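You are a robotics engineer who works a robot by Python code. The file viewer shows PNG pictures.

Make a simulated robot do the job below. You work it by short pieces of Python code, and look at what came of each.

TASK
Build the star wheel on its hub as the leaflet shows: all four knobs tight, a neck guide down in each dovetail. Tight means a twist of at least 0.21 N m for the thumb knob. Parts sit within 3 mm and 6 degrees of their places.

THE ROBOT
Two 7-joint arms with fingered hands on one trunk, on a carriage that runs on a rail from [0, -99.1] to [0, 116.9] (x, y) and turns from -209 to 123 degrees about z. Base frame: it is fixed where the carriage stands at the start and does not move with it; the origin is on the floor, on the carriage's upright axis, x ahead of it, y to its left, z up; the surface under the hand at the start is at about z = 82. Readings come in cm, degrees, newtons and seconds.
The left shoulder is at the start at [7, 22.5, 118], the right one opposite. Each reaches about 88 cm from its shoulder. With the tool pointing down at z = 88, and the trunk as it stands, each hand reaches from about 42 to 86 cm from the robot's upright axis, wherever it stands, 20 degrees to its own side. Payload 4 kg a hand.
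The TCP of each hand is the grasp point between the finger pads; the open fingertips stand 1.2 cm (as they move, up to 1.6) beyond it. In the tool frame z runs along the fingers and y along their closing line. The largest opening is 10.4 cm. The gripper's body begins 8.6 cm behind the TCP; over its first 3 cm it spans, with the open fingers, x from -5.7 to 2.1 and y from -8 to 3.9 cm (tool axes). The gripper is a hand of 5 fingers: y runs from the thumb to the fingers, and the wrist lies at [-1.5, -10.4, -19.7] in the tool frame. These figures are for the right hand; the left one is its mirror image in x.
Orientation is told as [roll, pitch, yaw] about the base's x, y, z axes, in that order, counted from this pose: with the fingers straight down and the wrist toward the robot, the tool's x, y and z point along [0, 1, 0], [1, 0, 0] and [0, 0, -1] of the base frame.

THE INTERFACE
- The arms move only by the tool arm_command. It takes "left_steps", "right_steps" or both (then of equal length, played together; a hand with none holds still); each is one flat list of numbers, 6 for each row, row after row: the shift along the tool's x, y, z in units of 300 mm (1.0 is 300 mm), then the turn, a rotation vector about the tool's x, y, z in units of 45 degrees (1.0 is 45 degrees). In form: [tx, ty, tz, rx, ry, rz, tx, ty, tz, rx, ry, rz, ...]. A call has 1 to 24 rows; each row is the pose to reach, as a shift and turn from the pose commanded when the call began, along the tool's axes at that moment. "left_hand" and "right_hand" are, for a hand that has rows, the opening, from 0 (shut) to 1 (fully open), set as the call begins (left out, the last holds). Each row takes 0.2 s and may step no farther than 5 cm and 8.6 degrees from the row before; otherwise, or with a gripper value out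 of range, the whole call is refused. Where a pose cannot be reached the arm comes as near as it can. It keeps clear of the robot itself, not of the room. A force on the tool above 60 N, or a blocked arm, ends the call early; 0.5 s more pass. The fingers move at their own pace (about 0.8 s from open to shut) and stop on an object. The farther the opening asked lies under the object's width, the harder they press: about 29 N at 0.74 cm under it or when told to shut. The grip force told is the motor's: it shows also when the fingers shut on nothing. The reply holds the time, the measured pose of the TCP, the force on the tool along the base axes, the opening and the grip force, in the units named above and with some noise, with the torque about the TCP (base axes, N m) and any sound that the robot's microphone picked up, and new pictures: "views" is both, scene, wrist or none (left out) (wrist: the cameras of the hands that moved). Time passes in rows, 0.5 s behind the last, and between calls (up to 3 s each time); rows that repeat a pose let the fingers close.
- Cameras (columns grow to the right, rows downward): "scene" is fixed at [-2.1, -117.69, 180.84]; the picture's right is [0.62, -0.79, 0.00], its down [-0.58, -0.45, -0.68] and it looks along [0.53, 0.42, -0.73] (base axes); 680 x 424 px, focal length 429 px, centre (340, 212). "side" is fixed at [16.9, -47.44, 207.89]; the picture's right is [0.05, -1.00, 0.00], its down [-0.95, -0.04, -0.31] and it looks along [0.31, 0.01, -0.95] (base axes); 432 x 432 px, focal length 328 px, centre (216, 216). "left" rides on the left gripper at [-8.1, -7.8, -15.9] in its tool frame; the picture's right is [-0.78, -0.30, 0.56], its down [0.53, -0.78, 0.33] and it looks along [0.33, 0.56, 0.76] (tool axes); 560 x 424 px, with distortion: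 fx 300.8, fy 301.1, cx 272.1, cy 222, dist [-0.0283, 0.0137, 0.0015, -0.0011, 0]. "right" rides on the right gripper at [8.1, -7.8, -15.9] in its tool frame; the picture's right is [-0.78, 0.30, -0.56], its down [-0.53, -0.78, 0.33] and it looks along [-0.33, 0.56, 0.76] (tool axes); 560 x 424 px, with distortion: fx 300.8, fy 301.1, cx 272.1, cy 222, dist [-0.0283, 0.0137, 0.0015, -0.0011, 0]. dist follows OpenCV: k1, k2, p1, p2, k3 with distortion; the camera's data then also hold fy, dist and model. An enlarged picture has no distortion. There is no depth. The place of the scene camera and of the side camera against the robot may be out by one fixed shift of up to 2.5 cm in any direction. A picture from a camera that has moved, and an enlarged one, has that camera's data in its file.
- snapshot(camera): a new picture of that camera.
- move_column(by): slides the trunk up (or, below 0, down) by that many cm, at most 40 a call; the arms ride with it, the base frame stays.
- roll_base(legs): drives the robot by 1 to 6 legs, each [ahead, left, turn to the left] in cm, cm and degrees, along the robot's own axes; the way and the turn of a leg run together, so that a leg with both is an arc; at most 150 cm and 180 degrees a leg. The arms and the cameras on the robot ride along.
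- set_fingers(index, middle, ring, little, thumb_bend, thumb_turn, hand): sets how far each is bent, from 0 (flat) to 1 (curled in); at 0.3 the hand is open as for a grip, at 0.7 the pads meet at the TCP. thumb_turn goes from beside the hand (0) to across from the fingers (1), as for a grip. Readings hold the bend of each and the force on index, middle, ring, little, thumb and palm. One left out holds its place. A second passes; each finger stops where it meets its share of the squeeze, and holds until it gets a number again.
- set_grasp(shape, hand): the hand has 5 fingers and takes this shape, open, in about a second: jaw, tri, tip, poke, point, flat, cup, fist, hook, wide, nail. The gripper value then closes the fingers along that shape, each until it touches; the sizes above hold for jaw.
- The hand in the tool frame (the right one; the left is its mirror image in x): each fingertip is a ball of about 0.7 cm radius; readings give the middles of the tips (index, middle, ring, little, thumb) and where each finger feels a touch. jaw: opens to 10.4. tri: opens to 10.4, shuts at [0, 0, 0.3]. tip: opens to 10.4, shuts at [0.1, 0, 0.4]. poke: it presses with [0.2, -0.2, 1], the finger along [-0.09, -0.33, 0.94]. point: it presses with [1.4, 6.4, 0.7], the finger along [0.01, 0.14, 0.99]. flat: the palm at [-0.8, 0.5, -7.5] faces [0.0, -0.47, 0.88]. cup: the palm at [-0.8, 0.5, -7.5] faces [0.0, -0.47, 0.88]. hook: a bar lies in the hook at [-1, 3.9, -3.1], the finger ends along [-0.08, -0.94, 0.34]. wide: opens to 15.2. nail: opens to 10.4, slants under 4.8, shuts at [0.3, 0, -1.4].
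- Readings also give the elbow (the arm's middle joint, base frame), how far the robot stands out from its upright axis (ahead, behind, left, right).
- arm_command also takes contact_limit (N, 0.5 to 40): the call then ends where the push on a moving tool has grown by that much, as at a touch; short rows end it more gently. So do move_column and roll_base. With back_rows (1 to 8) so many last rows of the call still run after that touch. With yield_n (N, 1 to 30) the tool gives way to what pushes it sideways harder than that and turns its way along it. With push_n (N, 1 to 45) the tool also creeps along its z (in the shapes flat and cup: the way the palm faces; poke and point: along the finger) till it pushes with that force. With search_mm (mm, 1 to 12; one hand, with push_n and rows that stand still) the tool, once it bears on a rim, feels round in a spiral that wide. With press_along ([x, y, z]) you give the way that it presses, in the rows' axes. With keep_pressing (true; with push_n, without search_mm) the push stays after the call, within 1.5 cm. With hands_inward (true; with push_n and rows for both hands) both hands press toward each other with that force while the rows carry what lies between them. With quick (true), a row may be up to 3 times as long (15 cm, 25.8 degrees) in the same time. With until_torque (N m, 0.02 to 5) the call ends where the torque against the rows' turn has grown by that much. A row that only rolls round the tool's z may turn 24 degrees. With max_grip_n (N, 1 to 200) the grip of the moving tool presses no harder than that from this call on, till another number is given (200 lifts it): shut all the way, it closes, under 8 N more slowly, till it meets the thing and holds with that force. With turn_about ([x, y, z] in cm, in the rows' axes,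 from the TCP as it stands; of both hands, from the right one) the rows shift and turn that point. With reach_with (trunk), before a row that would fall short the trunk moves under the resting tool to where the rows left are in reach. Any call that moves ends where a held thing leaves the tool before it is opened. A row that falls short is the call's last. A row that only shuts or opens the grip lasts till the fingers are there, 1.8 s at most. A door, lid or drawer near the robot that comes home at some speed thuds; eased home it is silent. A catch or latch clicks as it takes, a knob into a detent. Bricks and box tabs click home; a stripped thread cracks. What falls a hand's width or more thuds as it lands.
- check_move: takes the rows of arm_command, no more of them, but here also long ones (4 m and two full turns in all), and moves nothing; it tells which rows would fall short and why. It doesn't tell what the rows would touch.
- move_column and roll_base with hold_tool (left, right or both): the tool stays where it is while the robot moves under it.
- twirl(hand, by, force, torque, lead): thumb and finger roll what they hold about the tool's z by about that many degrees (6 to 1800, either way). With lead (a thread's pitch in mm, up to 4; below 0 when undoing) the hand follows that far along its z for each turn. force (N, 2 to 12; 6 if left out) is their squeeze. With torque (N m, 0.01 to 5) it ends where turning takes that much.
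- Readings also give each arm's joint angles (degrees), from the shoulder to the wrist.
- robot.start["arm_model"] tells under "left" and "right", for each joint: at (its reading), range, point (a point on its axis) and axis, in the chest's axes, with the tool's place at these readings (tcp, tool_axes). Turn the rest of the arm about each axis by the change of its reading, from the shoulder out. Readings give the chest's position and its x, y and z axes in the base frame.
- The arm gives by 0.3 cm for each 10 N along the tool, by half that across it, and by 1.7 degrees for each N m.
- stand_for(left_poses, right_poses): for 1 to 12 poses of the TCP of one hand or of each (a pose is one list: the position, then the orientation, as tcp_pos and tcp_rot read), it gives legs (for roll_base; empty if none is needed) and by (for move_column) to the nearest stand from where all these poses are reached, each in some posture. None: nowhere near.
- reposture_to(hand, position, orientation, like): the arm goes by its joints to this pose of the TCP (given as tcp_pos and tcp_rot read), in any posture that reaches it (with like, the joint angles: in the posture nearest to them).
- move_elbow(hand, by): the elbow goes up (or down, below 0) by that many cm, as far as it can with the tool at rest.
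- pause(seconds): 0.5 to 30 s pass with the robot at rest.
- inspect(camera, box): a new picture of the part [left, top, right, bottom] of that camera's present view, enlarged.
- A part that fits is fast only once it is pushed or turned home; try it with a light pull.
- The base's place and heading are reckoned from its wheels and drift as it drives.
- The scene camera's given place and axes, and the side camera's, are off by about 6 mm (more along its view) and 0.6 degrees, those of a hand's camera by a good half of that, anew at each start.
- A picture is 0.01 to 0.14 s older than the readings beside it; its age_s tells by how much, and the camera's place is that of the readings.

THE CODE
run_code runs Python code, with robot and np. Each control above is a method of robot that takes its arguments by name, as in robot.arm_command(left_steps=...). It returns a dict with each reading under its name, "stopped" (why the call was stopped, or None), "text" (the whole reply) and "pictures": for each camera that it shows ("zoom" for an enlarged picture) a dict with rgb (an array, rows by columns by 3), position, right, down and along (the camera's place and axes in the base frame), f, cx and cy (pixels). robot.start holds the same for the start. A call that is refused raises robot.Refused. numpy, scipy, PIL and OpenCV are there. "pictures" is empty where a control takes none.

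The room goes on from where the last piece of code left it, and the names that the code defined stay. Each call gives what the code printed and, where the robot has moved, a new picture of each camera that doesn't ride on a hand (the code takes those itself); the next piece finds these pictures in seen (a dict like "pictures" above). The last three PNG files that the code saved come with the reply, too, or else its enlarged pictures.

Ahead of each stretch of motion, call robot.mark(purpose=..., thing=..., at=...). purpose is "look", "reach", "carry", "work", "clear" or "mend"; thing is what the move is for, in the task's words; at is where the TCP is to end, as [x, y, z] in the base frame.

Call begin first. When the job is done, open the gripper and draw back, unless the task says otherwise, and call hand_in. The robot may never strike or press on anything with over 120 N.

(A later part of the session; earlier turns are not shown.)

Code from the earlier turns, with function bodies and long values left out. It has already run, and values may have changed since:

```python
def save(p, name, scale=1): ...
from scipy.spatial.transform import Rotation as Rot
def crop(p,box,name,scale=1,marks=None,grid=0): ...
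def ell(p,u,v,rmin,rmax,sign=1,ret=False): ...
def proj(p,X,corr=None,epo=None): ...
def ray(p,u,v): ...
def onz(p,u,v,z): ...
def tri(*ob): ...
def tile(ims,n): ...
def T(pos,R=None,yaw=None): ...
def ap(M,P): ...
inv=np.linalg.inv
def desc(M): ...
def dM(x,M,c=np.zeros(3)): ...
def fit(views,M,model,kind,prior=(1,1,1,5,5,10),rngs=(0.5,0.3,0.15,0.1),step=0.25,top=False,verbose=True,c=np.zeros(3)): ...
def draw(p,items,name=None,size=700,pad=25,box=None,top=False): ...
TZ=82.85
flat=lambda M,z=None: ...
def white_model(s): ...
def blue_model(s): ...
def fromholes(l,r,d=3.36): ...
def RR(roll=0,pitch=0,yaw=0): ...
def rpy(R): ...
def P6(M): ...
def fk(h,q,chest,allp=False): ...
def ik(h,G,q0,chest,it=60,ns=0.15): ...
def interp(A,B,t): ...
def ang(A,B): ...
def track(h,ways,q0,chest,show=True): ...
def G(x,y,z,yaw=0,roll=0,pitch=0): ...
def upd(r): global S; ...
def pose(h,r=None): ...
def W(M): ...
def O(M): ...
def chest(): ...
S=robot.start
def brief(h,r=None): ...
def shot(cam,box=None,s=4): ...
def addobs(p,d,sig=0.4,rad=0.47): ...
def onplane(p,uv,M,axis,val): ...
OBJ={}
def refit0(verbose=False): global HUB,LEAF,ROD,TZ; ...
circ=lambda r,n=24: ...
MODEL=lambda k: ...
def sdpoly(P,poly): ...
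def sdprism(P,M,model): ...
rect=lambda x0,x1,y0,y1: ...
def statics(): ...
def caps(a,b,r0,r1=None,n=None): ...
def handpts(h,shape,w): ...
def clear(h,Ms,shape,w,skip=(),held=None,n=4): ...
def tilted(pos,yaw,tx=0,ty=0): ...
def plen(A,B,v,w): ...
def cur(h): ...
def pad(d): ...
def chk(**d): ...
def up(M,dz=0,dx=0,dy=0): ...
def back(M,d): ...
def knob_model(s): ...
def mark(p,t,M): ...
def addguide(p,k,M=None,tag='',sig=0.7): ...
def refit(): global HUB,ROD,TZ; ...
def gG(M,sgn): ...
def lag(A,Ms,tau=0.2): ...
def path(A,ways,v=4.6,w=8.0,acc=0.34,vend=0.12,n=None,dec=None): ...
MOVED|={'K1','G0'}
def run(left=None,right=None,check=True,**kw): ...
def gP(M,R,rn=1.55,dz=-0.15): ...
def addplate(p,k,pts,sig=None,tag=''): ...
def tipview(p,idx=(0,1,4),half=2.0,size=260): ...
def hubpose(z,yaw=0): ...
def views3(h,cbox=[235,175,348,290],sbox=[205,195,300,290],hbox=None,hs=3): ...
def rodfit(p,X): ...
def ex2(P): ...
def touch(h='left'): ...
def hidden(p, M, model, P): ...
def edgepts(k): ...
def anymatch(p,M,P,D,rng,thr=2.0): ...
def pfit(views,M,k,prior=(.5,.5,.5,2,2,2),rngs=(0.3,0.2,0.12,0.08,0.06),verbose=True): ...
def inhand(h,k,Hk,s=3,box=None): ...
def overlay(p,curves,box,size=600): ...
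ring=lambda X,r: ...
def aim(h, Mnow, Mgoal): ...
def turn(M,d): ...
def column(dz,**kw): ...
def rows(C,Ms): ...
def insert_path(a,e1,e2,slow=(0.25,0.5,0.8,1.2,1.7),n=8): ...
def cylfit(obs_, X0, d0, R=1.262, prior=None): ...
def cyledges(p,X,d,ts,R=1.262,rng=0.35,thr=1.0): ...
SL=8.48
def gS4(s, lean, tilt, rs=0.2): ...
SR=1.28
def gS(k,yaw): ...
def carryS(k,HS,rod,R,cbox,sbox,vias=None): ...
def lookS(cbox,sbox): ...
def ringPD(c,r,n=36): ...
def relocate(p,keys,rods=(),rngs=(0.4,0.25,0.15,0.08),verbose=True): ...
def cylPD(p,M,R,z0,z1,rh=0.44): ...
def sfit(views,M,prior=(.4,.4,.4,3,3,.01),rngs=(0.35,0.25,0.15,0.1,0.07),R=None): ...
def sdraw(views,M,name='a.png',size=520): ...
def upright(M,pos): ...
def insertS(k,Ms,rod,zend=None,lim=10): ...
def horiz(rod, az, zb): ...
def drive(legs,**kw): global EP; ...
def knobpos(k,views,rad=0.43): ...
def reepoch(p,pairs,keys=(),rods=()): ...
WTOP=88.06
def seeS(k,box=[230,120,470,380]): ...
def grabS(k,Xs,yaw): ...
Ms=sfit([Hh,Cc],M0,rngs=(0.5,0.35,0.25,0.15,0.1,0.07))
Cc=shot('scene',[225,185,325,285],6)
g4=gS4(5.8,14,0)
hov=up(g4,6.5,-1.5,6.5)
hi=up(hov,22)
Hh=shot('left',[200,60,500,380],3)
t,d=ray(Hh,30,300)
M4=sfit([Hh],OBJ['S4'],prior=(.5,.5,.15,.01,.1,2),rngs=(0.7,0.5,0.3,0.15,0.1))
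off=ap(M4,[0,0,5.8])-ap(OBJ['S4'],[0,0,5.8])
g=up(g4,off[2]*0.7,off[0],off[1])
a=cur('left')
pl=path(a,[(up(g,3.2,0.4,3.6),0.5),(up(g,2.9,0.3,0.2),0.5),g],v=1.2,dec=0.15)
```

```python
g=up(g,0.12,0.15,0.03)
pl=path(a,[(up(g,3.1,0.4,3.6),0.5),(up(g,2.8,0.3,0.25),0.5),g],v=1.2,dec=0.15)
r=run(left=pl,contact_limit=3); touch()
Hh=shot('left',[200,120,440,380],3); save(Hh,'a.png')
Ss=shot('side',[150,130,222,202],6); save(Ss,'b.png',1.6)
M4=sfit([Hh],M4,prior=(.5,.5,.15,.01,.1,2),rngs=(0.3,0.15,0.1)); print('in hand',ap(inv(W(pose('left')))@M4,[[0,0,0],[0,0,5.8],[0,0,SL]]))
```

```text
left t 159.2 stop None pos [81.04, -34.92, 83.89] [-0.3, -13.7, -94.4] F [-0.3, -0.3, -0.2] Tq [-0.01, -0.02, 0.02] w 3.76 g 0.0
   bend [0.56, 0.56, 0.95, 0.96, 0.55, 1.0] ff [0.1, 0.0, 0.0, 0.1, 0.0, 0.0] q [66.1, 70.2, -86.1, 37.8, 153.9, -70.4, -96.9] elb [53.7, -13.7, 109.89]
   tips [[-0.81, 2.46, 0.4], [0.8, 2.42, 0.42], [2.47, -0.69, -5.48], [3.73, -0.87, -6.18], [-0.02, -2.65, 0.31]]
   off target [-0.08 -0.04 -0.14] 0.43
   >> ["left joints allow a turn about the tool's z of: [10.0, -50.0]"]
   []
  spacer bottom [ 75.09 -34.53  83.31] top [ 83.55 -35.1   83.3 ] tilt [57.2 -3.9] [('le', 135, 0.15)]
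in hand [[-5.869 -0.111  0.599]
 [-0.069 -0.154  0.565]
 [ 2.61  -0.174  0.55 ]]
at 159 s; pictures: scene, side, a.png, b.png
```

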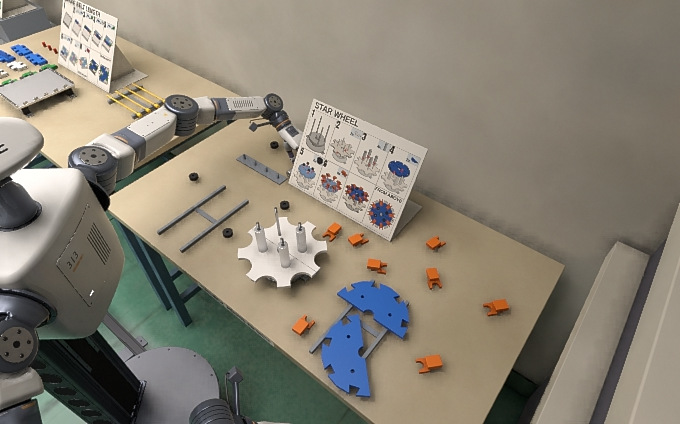

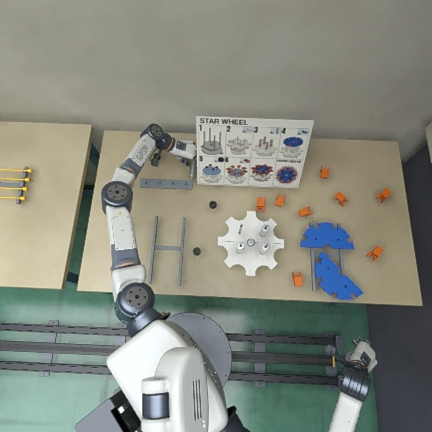

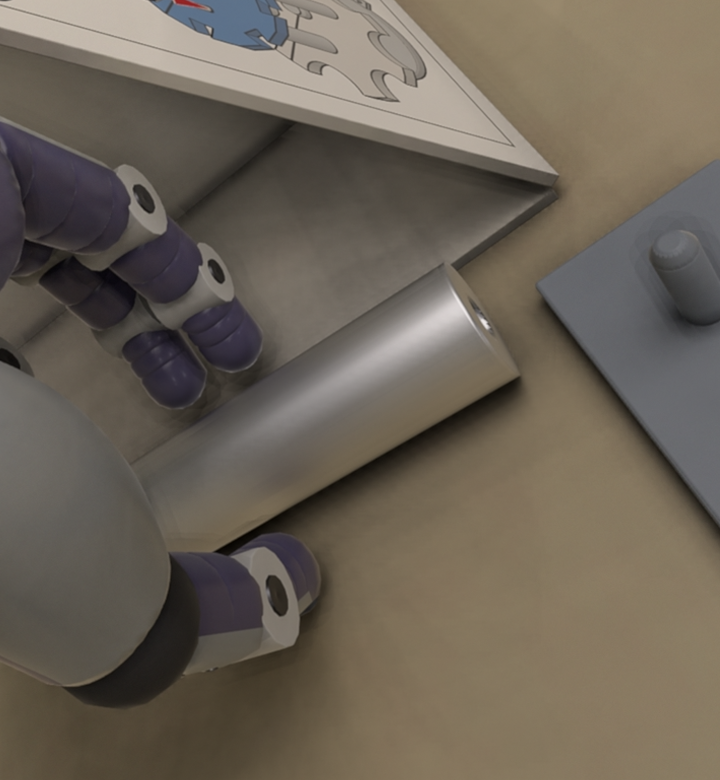

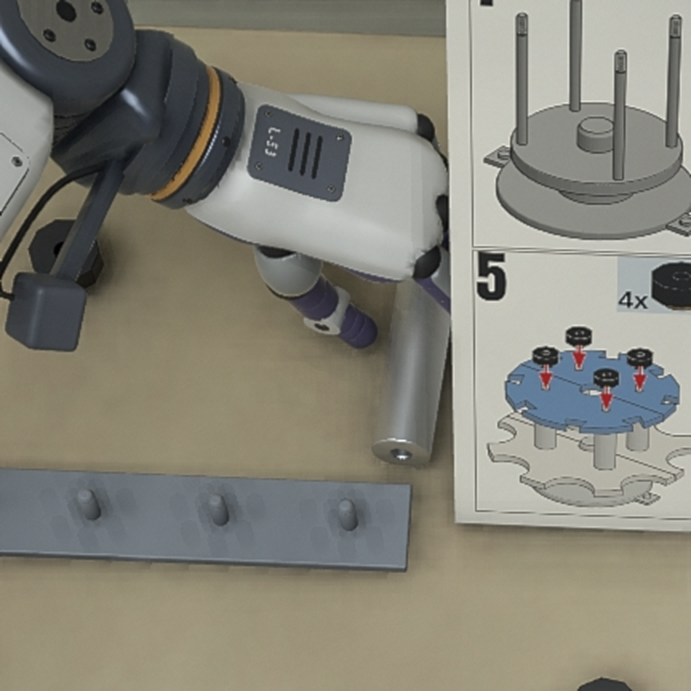

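```python
r=run(left=[cur('left')]*3,lw=0,max_grip_n=13,check=False); touch()
Hh=shot('left',[200,120,440,380],3); save(Hh,'a.png')
M4=sfit([Hh],M4,prior=(.5,.5,.3,.01,2,3),rngs=(0.4,0.3,0.15,0.1)); HS4=inv(W(pose('left')))@M4; print('in hand',ap(HS4,[[0,0,0],[0,0,5.8],[0,0,SL]]))
MOVED.add('S4')
a=cur('left')
for az in(-100,-115,-130): print(az,clear('left',[horiz('FL',az,z) for z in (100.5,96,92)],'tri',3.6,skip=('S4',),n=4))
hv=horiz('FL',-115,HUB[2]+1.5)
pl=path(a,[(up(a,2.0,0,0.6),0.5),(up(a,5,-1,7),0.5),(up(interp(a,hv,0.45),5,0,9),0.5),(up(hv,1,2,7),0.5),hv],v=3.4,acc=0.15,dec=0.2)
print(len(pl),clear('left',lag(a,pl),'tri',2.5,held=('S4',HS4),skip=('table',),n=5)); r=chk(left=pl[:-1]+[horiz('FL',-115,92)])
```

```text
left t 161.0 stop None pos [80.86, -34.82, 84.02] [-0.2, -13.8, -94.4] F [0.1, -1.0, 1.7] Tq [0.02, 0.0, -0.03] w 1.9 g 13.0
   bend [0.64, 0.63, 0.99, 1.0, 0.62, 1.0] ff [4.7, 7.0, 0.0, 0.0, 11.4, 0.1] q [66.2, 70.3, -86.1, 37.8, 153.9, -70.5, -96.9] elb [53.64, -13.51, 110.12]
   tips [[-0.9, 1.48, 0.54], [0.8, 1.53, 0.43], [2.57, -0.73, -6.3], [3.54, -0.74, -6.7], [0.0, -1.82, 0.29]]
   off target [-0.23  0.08  0.04] 0.16
   >> ["left joints allow a turn about the tool's z of: [10.0, -50.0]"]
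   ['left_touch: [[-0.92, 1.16, 0.57], [0.74, 1.09, 0.59], -, -, [0.0, -1.22, 0.42]]']
  spacer bottom [ 75.1  -34.52  83.38] top [ 83.57 -34.94  83.42] tilt [57.2 -2.8] [('le', 126, 0.09)]
in hand [[-5.675 -0.051  0.664]
 [ 0.122 -0.193  0.58 ]
 [ 2.801 -0.259  0.542]]
-100 [(1.13, 'rodFL', 1, [0.0, -2.5, 0.2]), (1.46, 'W1', 2, [4.3, 2.0, -5.0]), (2.66, 'S3', 2, [0.0, -2.5, 0.2]), (3.53, 'rodNL', 1, [0.0, -2.5, 0.2])]
-115 [(1.12, 'rodFL', 1, [0.0, -2.5, 0.2]), (1.3, 'W1', 2, [4.5, 1.8, -6.2]), (2.99, 'S3', 2, [0.0, -2.5, 0.2]), (3.54, 'rails', 2, [1.5, -10.4, -19.7])]
-130 [(1.11, 'rodFL', 1, [0.0, -2.5, 0.2]), (1.3, 'W1', 2, [4.5, 1.8, -6.2]), (3.48, 'S3', 2, [0.0, -2.5, 0.2]), (3.54, 'rails', 2, [1.5, -10.4, -19.7])]
21 [(0.83, 'leaf', 1, [-0.5, 2.3, -8.6]), (1.06, 'leafbase', 0, [1.0, 2.0, 0.4]), (1.54, 'rodFL', 41, [2.8, -0.1, 1.8]), (1.61, 'pegs', 0, [-5.6, 0.7, 1.7]), (5.38, 'rodNL', 45, [2.8, -1.4, 1.1])]
every row is in reach
left fingertips at the last pose, as now bent (base frame): [[52.1, -55.1, 95.6], [52.1, -55.1, 93.9], [52.9, -48.2, 92.2], [53.0, -47.7, 91.1], [49.1, -53.6, 94.7]]
at 161 s; pictures: scene, side, a.png
```

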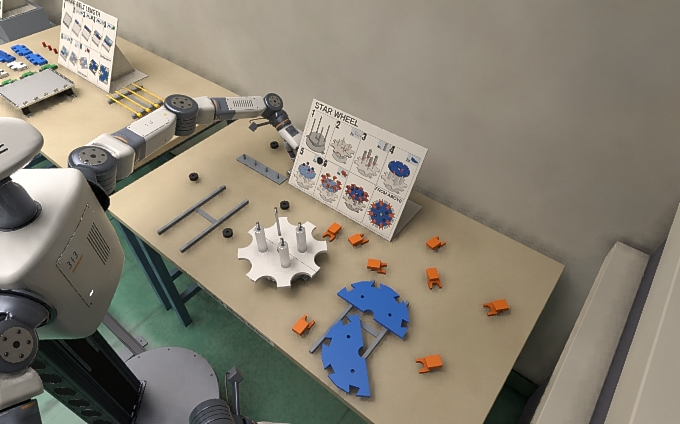

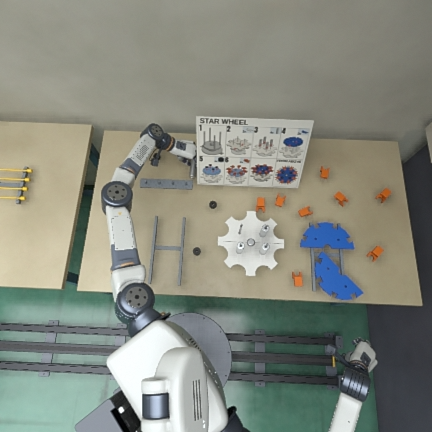

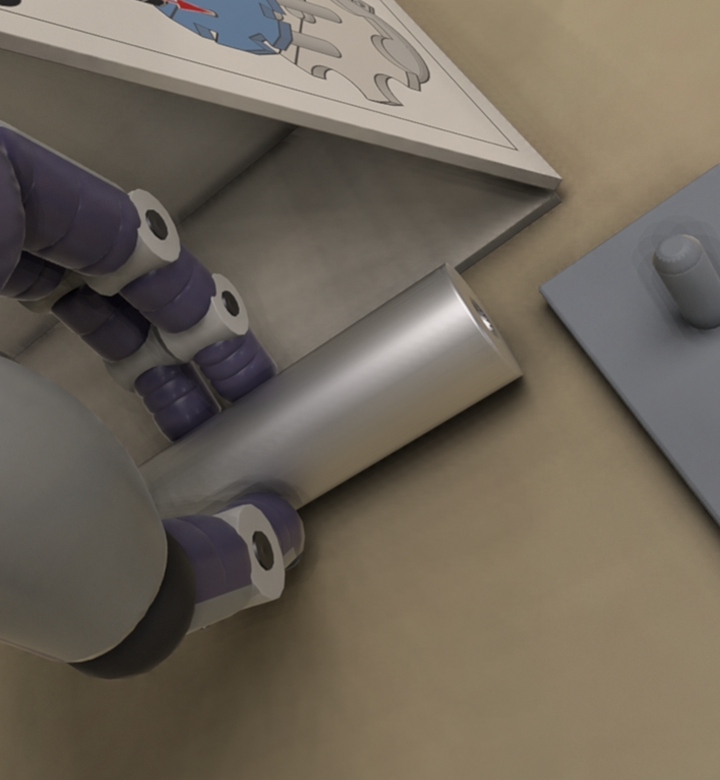

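```python
mark('carry','lying spacer',horiz('FL',-115,92))
pl=path(a,[(up(a,1.8,0.2,0.7),0.5),up(a,4.5,-0.8,7)],v=1.6,acc=0.2,dec=0.3); print(clear('left',lag(a,pl),'tri',2.5,held=('S4',HS4),skip=('table',),n=3))
r=run(left=pl); touch()
assert not r['stopped'] and r['left_finger forces'][4]>5
r=column(16); brief('left')
Hh=shot('left',[200,120,440,380],3)
M4=sfit([Hh],W(pose('left'))@HS4,prior=(.3,.3,.3,.01,4,4),rngs=(0.5,0.3,0.15,0.1)); HS4=inv(W(pose('left')))@M4; print('in hand',ap(HS4,[[0,0,0],[0,0,5.8],[0,0,SL]])); sdraw([Hh],M4)
def horiz(rod,az,zb):
    z=np.array([np.cos(np.radians(az)),np.sin(np.radians(az)),0]); x=np.array([0,0,-1.]); R=np.c_[x,np.cross(z,x),z]
    ax=R@HS4[:3,2]; v=np.cross(ax,[0,0,-1]); R=Rot.from_rotvec(v).as_matrix()@R
    return T(np.r_[ROD[rod][:2],zb]-R@ap(HS4,[0,0,SL]),R)
a=cur('left'); hv=horiz('FL',-115,HUB[2]+1.5)
pl=path(a,[(up(interp(a,hv,0.5),1,0,7),0.5),(up(hv,1,2,6),0.5),hv],v=3.4,acc=0.2,dec=0.2)
print(len(pl),clear('left',lag(a,pl),'tri',2.5,held=('S4',HS4),skip=('table',),n=5)); r=chk(left=pl+[horiz('FL',-115,96),horiz('FL',-115,92)])
```

```text
[(0.85, 'leaf', 0, [-0.5, 2.3, -8.6]), (1.0, 'leafbase', 0, [1.0, 2.0, 0.4]), (1.61, 'pegs', 0, [-5.6, 0.7, 1.7])]
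left t 162.5 stop stopped in row 6 (left hand): the held thing left the tool; the commanded pose is now the measured one pos [81.1, -33.36, 85.86] [-0.3, -13.7, -94.4] F [-0.1, -1.2, 0.0] Tq [0.01, -0.01, -0.02] w 0.29 g 0.1
   bend [0.69, 0.7, 0.95, 0.97, 0.68, 1.0] ff [0.0, 0.0, 0.0, 0.0, 0.0, 0.1] q [63.5, 72.6, -77.6, 39.2, 148.1, -73.0, -94.4] elb [53.26, -12.3, 110.1]
   tips [[-0.85, 0.85, 0.4], [0.88, 0.65, 0.42], [2.52, -0.7, -5.63], [3.6, -0.94, -6.27], [0.0, -0.91, 0.37]]
   off target [ 0.88 -5.49 -2.63] 0.23
   >> ["left joints allow a turn about the tool's z of: [10.0, -50.0]", 'stopped in row 6 (left hand): the held thing left the tool; the commanded pose is now the measured one']
   []
Traceback (most recent call last):
  File "code81", line 5, in <module>
    assert not r['stopped'] and r['left_finger forces'][4]>5
           ^^^^^^^^^^^^^^^^^^^^^^^^^^^^^^^^^^^^^^^^^^^^^^^^^
AssertionError
at 163 s; pictures: scene, side
```

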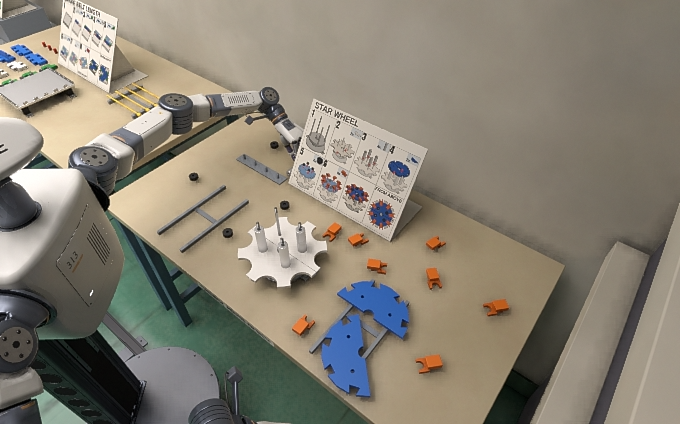

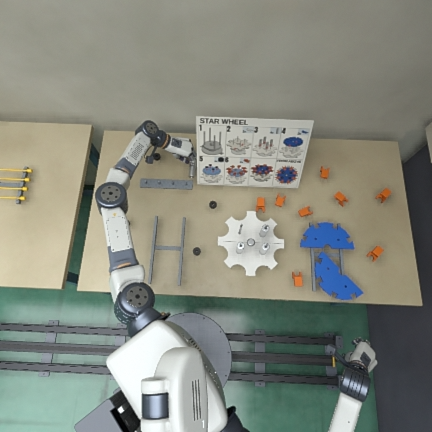

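```python
Hh=shot('left',[200,100,480,400],3); save(Hh,'a.png')
Ss=shot('side',[150,130,222,202],6); save(Ss,'b.png',1.6)
```

```text
at 163 s; pictures: a.png, b.png
```

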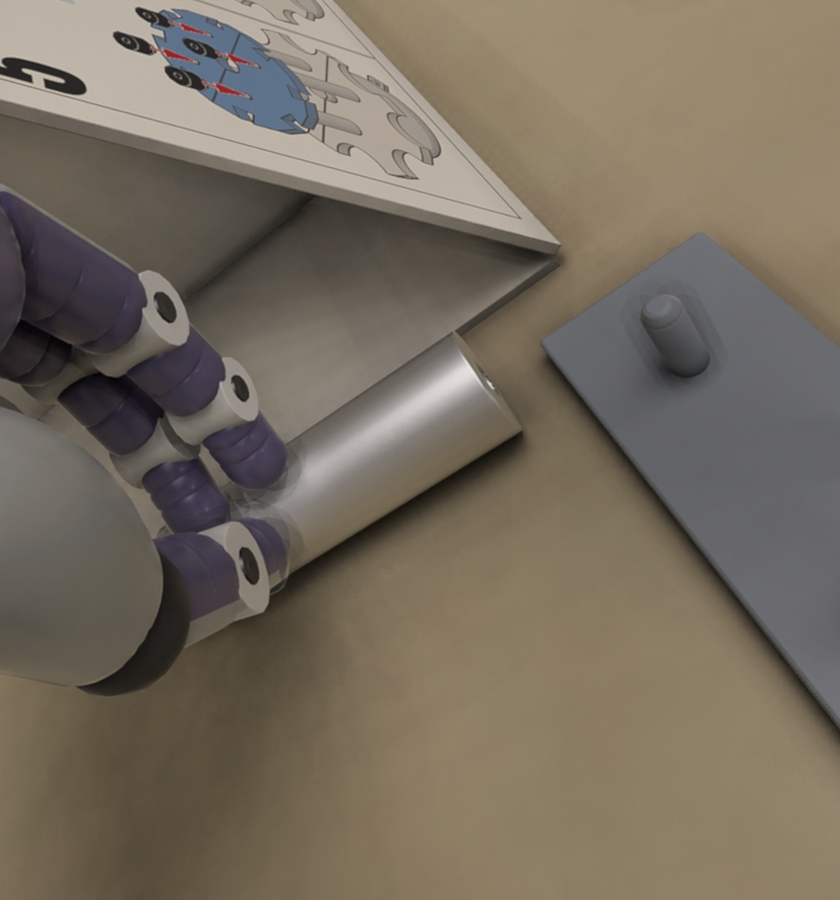

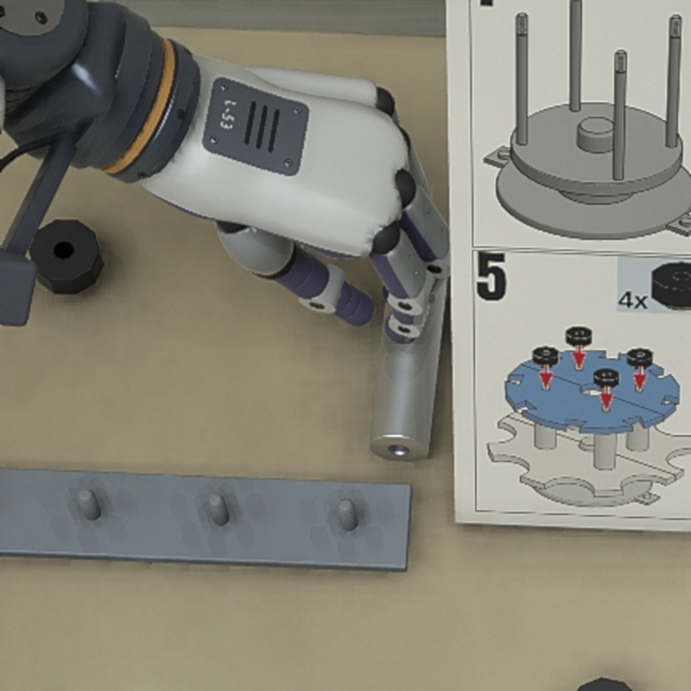

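```python
M4=sfit([Hh],up(OBJ['S4'],0,0.3,0.1),prior=(.5,.5,.1,.01,.1,3),rngs=(0.6,0.4,0.3,0.15,0.1)); Mf=sfit([Ss],M4,prior=(.3,.3,.02,.01,.1,3)); sdraw([Hh,Ss],M4)
d=M4[:3,2]; S4az=np.degrees(np.arctan2(d[1],d[0])); OBJ['S4']=T([*M4[:2,3],TZ+SR],(Rot.from_euler('z',S4az,degrees=True)*Rot.from_euler('y',90,degrees=True)).as_matrix())
g=gS4(5.6,13,0,0.1); a=cur('left')
pl=[a]+path(a,[(up(g,2.6,0.1,0.2),0.5),g],v=0.9,dec=0.2)
print(P6(g),len(pl),clear('left',lag(a,pl),'tri',3.6,n=5))
```

```text
spacer bottom [ 75.28 -34.49  83.22] top [ 83.75 -34.79  83.21] tilt [57.3 -2. ] [('le', 136, 0.15)]
  spacer bottom [ 75.3  -34.42  83.22] top [ 83.78 -34.74  83.22] tilt [57.3 -2.2] [('si', 148, 0.28)]
[ 80.88 -34.59  83.83   0.   -13.   -92.01] 8 [(0.19, 'table', 19, [0.0, -2.5, 0.2]), (0.48, 'S4', 15, [0.0, -2.5, 0.2]), (0.84, 'leaf', 10, [-0.5, 2.3, -8.6]), (0.9, 'leafbase', 19, [1.0, 2.5, 0.4]), (6.12, 'pegs', 19, [-0.7, 2.5, 0.4])]
at 163 s; pictures: a.png
```

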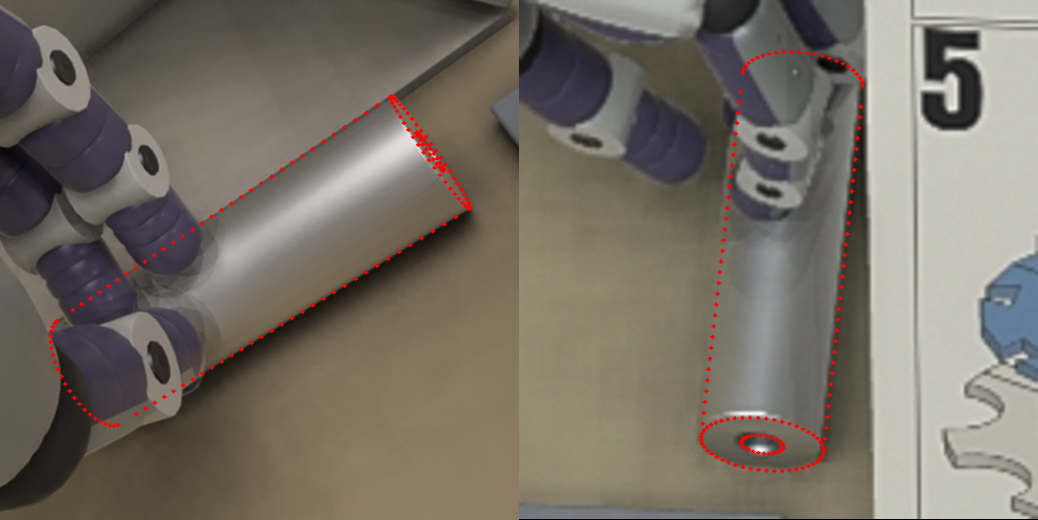

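```python
import inspect as _ins
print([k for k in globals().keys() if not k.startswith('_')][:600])
print(desc(cur('left')), desc(g))
print(len(pl))
for P_ in pl: print(desc(P_))
print(S.keys())
```

```text
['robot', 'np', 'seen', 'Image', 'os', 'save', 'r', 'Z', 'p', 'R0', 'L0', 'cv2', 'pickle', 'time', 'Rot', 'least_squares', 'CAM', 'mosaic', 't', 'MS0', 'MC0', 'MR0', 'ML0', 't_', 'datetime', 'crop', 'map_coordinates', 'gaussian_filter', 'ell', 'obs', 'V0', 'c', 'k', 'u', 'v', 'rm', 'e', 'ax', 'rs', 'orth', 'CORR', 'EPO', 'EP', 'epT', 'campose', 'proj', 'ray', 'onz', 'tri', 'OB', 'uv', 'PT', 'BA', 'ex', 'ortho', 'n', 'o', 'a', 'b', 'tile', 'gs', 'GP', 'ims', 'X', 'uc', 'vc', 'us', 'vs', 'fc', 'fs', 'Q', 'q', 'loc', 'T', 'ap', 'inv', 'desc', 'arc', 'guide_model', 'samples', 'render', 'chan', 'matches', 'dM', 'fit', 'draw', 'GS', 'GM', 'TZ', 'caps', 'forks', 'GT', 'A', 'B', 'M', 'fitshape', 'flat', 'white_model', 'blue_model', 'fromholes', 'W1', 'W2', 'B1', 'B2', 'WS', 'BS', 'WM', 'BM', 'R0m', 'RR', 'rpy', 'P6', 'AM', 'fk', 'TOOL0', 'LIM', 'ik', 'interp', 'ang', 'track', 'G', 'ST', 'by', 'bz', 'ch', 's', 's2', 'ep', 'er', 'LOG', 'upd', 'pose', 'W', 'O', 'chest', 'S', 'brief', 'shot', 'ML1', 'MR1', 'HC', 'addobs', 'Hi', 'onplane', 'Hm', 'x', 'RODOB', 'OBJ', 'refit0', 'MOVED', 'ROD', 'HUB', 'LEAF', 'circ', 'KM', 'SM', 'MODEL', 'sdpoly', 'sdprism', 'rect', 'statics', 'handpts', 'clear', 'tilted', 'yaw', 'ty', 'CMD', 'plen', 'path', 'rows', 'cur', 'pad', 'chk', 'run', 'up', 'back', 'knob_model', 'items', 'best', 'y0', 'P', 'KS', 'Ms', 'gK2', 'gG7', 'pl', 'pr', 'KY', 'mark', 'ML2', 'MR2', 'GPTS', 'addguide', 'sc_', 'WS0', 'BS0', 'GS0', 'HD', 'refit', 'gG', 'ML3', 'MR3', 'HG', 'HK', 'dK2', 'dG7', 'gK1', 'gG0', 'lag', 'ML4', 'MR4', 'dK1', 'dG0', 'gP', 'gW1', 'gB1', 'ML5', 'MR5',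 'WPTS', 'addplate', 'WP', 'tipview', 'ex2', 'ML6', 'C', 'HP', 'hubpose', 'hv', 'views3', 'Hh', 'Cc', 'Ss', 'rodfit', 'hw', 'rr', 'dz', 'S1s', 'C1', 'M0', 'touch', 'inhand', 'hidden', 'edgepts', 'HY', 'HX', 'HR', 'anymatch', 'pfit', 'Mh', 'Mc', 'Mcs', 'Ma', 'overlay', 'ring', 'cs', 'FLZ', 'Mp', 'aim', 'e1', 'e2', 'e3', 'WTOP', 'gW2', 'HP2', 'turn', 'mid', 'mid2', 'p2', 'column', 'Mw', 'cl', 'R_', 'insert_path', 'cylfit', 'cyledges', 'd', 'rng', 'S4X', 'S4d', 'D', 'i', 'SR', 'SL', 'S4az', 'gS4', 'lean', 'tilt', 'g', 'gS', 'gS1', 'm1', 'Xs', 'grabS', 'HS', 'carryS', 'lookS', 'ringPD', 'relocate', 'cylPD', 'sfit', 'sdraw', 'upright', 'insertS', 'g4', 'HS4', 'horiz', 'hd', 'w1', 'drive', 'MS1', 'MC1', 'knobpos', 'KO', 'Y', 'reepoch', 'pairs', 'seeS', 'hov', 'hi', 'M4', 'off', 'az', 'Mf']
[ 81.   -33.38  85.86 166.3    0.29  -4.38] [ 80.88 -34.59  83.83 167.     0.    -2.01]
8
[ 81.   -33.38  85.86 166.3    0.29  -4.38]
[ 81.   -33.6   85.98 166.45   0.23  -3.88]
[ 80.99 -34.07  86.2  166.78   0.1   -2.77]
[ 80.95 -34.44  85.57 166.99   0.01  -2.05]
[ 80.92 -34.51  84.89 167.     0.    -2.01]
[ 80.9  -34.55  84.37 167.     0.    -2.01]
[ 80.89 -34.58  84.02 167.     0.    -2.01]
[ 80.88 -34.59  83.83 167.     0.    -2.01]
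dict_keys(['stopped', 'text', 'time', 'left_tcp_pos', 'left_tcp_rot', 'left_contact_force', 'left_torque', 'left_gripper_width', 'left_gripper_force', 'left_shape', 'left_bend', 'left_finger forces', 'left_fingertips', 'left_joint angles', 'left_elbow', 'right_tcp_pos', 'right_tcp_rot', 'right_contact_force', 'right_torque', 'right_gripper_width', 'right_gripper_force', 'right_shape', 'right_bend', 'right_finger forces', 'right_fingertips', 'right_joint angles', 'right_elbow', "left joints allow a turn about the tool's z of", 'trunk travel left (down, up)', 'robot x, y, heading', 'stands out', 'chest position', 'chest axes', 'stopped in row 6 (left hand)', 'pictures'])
at 163 s; pictures: none, as the robot has not moved
```

```python
import dis
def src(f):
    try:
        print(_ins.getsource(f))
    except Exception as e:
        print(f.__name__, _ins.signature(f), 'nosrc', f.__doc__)
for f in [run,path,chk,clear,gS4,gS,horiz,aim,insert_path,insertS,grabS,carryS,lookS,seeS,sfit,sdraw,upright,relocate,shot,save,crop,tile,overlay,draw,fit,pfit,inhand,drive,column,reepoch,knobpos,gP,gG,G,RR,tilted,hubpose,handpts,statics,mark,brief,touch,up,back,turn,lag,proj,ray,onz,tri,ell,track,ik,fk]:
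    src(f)
print(S['text'])
```

```text
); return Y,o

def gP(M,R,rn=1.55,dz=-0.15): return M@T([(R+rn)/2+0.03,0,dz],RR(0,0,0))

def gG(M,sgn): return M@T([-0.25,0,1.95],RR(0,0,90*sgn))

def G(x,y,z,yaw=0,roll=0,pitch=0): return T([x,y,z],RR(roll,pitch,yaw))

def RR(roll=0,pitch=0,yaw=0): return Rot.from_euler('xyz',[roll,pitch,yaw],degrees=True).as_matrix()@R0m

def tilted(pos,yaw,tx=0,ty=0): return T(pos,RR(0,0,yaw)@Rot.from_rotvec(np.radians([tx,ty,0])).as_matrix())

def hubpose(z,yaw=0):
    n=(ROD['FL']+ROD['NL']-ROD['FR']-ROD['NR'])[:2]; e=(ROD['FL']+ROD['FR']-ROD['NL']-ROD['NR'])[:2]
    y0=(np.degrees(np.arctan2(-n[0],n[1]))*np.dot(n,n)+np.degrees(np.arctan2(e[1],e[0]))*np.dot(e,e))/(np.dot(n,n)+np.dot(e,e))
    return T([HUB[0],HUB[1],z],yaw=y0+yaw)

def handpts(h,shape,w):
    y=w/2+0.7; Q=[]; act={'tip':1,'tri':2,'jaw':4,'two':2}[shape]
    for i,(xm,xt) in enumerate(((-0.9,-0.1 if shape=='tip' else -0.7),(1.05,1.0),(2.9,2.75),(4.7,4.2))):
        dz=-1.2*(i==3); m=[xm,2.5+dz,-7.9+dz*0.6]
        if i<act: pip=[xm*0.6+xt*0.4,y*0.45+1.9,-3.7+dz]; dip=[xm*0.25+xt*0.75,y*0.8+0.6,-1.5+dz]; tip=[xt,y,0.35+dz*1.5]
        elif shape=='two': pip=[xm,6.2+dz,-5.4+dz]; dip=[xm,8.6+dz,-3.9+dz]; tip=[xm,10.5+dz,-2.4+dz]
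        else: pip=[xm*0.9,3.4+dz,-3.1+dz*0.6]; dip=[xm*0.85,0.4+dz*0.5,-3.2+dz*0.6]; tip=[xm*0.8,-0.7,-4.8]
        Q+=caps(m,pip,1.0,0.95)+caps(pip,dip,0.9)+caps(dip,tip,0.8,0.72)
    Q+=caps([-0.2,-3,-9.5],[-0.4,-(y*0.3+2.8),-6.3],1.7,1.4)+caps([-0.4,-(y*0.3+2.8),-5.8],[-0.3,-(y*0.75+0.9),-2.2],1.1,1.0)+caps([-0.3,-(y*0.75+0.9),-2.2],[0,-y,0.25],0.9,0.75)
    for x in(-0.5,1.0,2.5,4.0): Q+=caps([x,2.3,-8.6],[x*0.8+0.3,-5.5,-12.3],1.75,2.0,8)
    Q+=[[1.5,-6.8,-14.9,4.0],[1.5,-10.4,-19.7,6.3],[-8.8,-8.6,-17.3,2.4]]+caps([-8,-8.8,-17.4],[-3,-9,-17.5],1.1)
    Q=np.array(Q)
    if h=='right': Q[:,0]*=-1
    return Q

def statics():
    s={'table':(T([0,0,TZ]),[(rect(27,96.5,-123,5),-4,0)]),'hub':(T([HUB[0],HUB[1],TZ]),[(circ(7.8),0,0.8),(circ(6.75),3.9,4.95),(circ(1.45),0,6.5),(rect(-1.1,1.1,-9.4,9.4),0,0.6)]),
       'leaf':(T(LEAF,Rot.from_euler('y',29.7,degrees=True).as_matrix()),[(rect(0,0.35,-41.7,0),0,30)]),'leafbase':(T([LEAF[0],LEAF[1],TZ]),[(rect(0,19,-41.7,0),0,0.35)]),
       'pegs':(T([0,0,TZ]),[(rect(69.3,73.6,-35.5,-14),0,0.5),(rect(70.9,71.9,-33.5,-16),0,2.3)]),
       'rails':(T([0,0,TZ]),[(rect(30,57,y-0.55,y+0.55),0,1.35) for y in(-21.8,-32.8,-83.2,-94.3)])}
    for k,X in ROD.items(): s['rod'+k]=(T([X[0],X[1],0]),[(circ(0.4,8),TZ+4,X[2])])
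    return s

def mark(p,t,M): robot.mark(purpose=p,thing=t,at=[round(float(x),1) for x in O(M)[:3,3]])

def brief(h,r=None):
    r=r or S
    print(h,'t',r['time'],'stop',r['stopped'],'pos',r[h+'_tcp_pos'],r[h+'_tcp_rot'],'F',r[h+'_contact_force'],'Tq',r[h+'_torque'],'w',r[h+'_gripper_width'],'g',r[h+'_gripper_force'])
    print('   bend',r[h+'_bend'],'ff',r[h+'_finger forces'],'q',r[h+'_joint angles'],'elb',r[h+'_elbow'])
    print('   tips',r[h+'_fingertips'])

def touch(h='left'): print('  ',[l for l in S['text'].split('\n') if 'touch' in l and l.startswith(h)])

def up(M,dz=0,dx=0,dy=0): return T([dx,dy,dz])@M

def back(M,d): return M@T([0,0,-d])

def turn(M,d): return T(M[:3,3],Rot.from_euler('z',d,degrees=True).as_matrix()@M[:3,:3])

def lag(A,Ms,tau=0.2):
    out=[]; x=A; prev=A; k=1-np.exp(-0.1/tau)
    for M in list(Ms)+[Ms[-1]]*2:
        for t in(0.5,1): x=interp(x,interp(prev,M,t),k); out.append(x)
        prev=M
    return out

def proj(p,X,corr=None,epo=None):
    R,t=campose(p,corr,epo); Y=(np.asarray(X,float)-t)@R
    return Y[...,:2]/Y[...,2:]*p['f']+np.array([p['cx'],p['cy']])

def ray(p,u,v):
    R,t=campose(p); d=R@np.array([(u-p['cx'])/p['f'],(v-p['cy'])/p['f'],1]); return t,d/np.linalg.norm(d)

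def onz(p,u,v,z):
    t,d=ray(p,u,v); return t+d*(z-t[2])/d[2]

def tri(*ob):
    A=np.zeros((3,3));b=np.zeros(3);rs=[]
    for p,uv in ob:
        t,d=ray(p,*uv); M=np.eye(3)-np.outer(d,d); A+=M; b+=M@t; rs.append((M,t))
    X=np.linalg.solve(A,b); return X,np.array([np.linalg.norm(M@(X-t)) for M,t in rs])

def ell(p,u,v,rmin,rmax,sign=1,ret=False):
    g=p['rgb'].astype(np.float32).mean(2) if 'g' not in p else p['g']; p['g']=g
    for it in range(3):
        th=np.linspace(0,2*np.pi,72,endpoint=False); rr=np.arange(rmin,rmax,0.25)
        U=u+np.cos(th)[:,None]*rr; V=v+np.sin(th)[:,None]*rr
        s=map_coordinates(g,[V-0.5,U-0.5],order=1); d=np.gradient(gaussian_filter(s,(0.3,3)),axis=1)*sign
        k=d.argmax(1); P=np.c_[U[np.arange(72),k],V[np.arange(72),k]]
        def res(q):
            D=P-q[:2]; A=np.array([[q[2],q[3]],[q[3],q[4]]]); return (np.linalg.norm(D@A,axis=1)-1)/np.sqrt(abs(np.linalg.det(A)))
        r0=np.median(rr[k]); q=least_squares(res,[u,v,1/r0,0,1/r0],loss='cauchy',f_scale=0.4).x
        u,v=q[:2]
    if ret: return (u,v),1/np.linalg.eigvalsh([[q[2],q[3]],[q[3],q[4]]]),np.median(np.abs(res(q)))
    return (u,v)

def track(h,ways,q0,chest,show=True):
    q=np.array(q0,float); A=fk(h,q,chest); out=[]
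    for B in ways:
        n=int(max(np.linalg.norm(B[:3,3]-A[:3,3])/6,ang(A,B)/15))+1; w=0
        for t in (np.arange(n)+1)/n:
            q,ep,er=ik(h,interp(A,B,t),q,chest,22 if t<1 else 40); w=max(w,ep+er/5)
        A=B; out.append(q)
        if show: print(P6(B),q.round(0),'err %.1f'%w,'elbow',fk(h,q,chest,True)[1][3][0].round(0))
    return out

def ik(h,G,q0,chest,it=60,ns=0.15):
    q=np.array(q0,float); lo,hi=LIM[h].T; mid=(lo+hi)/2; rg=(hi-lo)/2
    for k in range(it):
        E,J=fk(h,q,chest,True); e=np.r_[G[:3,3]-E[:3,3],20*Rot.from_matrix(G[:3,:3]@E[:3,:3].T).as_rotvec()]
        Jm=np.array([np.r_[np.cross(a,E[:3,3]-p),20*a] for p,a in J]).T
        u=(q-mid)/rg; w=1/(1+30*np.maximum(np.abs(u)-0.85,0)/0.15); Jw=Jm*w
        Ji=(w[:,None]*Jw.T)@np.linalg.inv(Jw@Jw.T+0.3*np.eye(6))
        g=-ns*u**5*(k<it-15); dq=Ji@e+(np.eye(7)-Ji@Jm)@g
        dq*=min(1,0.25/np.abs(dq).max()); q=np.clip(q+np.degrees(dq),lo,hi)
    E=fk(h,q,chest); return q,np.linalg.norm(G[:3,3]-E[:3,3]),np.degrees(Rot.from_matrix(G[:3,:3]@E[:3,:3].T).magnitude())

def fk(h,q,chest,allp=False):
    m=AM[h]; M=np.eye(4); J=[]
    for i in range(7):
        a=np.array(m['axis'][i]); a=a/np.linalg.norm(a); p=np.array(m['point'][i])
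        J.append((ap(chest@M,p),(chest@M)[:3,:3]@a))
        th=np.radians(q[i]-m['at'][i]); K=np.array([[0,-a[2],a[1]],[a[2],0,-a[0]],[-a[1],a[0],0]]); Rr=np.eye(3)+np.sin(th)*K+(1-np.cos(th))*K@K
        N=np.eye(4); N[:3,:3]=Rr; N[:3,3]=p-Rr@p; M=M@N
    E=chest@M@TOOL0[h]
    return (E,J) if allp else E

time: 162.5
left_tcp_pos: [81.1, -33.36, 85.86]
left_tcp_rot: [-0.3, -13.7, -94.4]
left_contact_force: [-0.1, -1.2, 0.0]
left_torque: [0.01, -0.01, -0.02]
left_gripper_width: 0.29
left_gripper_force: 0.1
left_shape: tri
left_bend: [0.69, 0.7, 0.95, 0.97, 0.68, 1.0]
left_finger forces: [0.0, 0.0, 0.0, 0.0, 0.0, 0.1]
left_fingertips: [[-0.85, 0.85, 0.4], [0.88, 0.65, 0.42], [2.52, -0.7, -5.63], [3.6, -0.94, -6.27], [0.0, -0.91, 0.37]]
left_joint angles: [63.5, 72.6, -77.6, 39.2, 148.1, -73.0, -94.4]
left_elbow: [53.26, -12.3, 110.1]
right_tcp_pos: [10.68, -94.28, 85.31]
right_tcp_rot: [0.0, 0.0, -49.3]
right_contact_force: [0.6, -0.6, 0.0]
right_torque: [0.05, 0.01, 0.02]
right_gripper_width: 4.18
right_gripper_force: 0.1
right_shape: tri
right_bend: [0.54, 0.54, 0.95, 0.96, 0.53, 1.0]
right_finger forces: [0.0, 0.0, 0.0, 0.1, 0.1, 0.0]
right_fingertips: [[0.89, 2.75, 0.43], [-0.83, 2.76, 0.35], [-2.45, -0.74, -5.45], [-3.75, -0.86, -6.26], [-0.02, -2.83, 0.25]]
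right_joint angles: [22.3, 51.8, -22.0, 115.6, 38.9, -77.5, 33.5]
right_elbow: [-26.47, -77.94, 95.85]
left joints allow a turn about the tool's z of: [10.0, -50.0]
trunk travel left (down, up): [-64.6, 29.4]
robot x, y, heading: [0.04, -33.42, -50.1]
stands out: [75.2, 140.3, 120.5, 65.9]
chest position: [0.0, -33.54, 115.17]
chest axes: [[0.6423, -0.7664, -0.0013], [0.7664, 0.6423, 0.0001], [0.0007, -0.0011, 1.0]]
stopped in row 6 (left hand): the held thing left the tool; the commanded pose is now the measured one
at 163 s; pictures: none, as the robot has not moved
```

```python
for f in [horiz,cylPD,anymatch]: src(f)
Cc=shot('scene',None,2); Ss=shot('side',None,3); Hh=shot('left',None,2)
save(Cc,'a.png'); save(Ss,'b.png',0.9); save(Hh,'c.png')
print(desc(OBJ['S4']),S4az, HS4.round(2))
```

```text
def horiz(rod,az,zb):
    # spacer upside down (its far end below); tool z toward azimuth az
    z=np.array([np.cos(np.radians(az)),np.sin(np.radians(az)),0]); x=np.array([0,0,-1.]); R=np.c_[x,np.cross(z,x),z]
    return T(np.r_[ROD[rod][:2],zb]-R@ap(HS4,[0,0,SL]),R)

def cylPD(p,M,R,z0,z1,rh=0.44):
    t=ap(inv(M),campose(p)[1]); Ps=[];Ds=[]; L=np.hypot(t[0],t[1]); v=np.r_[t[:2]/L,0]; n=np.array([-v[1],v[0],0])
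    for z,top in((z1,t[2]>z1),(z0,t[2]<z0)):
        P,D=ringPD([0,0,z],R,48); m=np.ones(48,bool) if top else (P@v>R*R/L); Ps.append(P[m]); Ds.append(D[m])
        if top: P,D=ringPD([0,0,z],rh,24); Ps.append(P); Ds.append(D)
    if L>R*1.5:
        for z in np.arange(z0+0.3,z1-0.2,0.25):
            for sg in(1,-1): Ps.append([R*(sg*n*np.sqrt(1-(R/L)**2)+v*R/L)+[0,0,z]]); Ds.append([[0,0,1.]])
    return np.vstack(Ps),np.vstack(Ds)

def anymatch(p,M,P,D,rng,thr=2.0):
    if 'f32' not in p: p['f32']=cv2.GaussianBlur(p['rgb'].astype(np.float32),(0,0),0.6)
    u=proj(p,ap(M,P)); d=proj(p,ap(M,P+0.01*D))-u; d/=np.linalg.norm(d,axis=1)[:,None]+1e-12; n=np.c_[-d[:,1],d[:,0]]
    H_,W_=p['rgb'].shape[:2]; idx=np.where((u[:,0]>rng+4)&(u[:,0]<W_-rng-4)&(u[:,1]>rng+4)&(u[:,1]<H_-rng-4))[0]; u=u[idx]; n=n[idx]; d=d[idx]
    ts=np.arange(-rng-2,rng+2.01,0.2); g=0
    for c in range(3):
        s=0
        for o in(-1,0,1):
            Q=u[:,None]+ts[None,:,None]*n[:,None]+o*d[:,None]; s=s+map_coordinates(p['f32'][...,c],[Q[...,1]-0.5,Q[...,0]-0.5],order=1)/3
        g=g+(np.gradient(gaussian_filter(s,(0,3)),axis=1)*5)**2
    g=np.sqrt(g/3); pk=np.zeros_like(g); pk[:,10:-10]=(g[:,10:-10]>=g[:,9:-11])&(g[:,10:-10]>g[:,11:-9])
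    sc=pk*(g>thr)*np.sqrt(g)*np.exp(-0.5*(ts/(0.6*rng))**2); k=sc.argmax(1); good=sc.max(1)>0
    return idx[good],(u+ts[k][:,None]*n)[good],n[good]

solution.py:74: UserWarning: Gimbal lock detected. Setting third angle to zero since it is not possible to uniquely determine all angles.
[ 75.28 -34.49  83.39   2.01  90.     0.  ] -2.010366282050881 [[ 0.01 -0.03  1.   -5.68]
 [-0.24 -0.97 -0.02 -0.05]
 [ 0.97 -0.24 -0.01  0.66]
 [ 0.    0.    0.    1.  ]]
at 163 s; pictures: a.png, b.png, c.png
```

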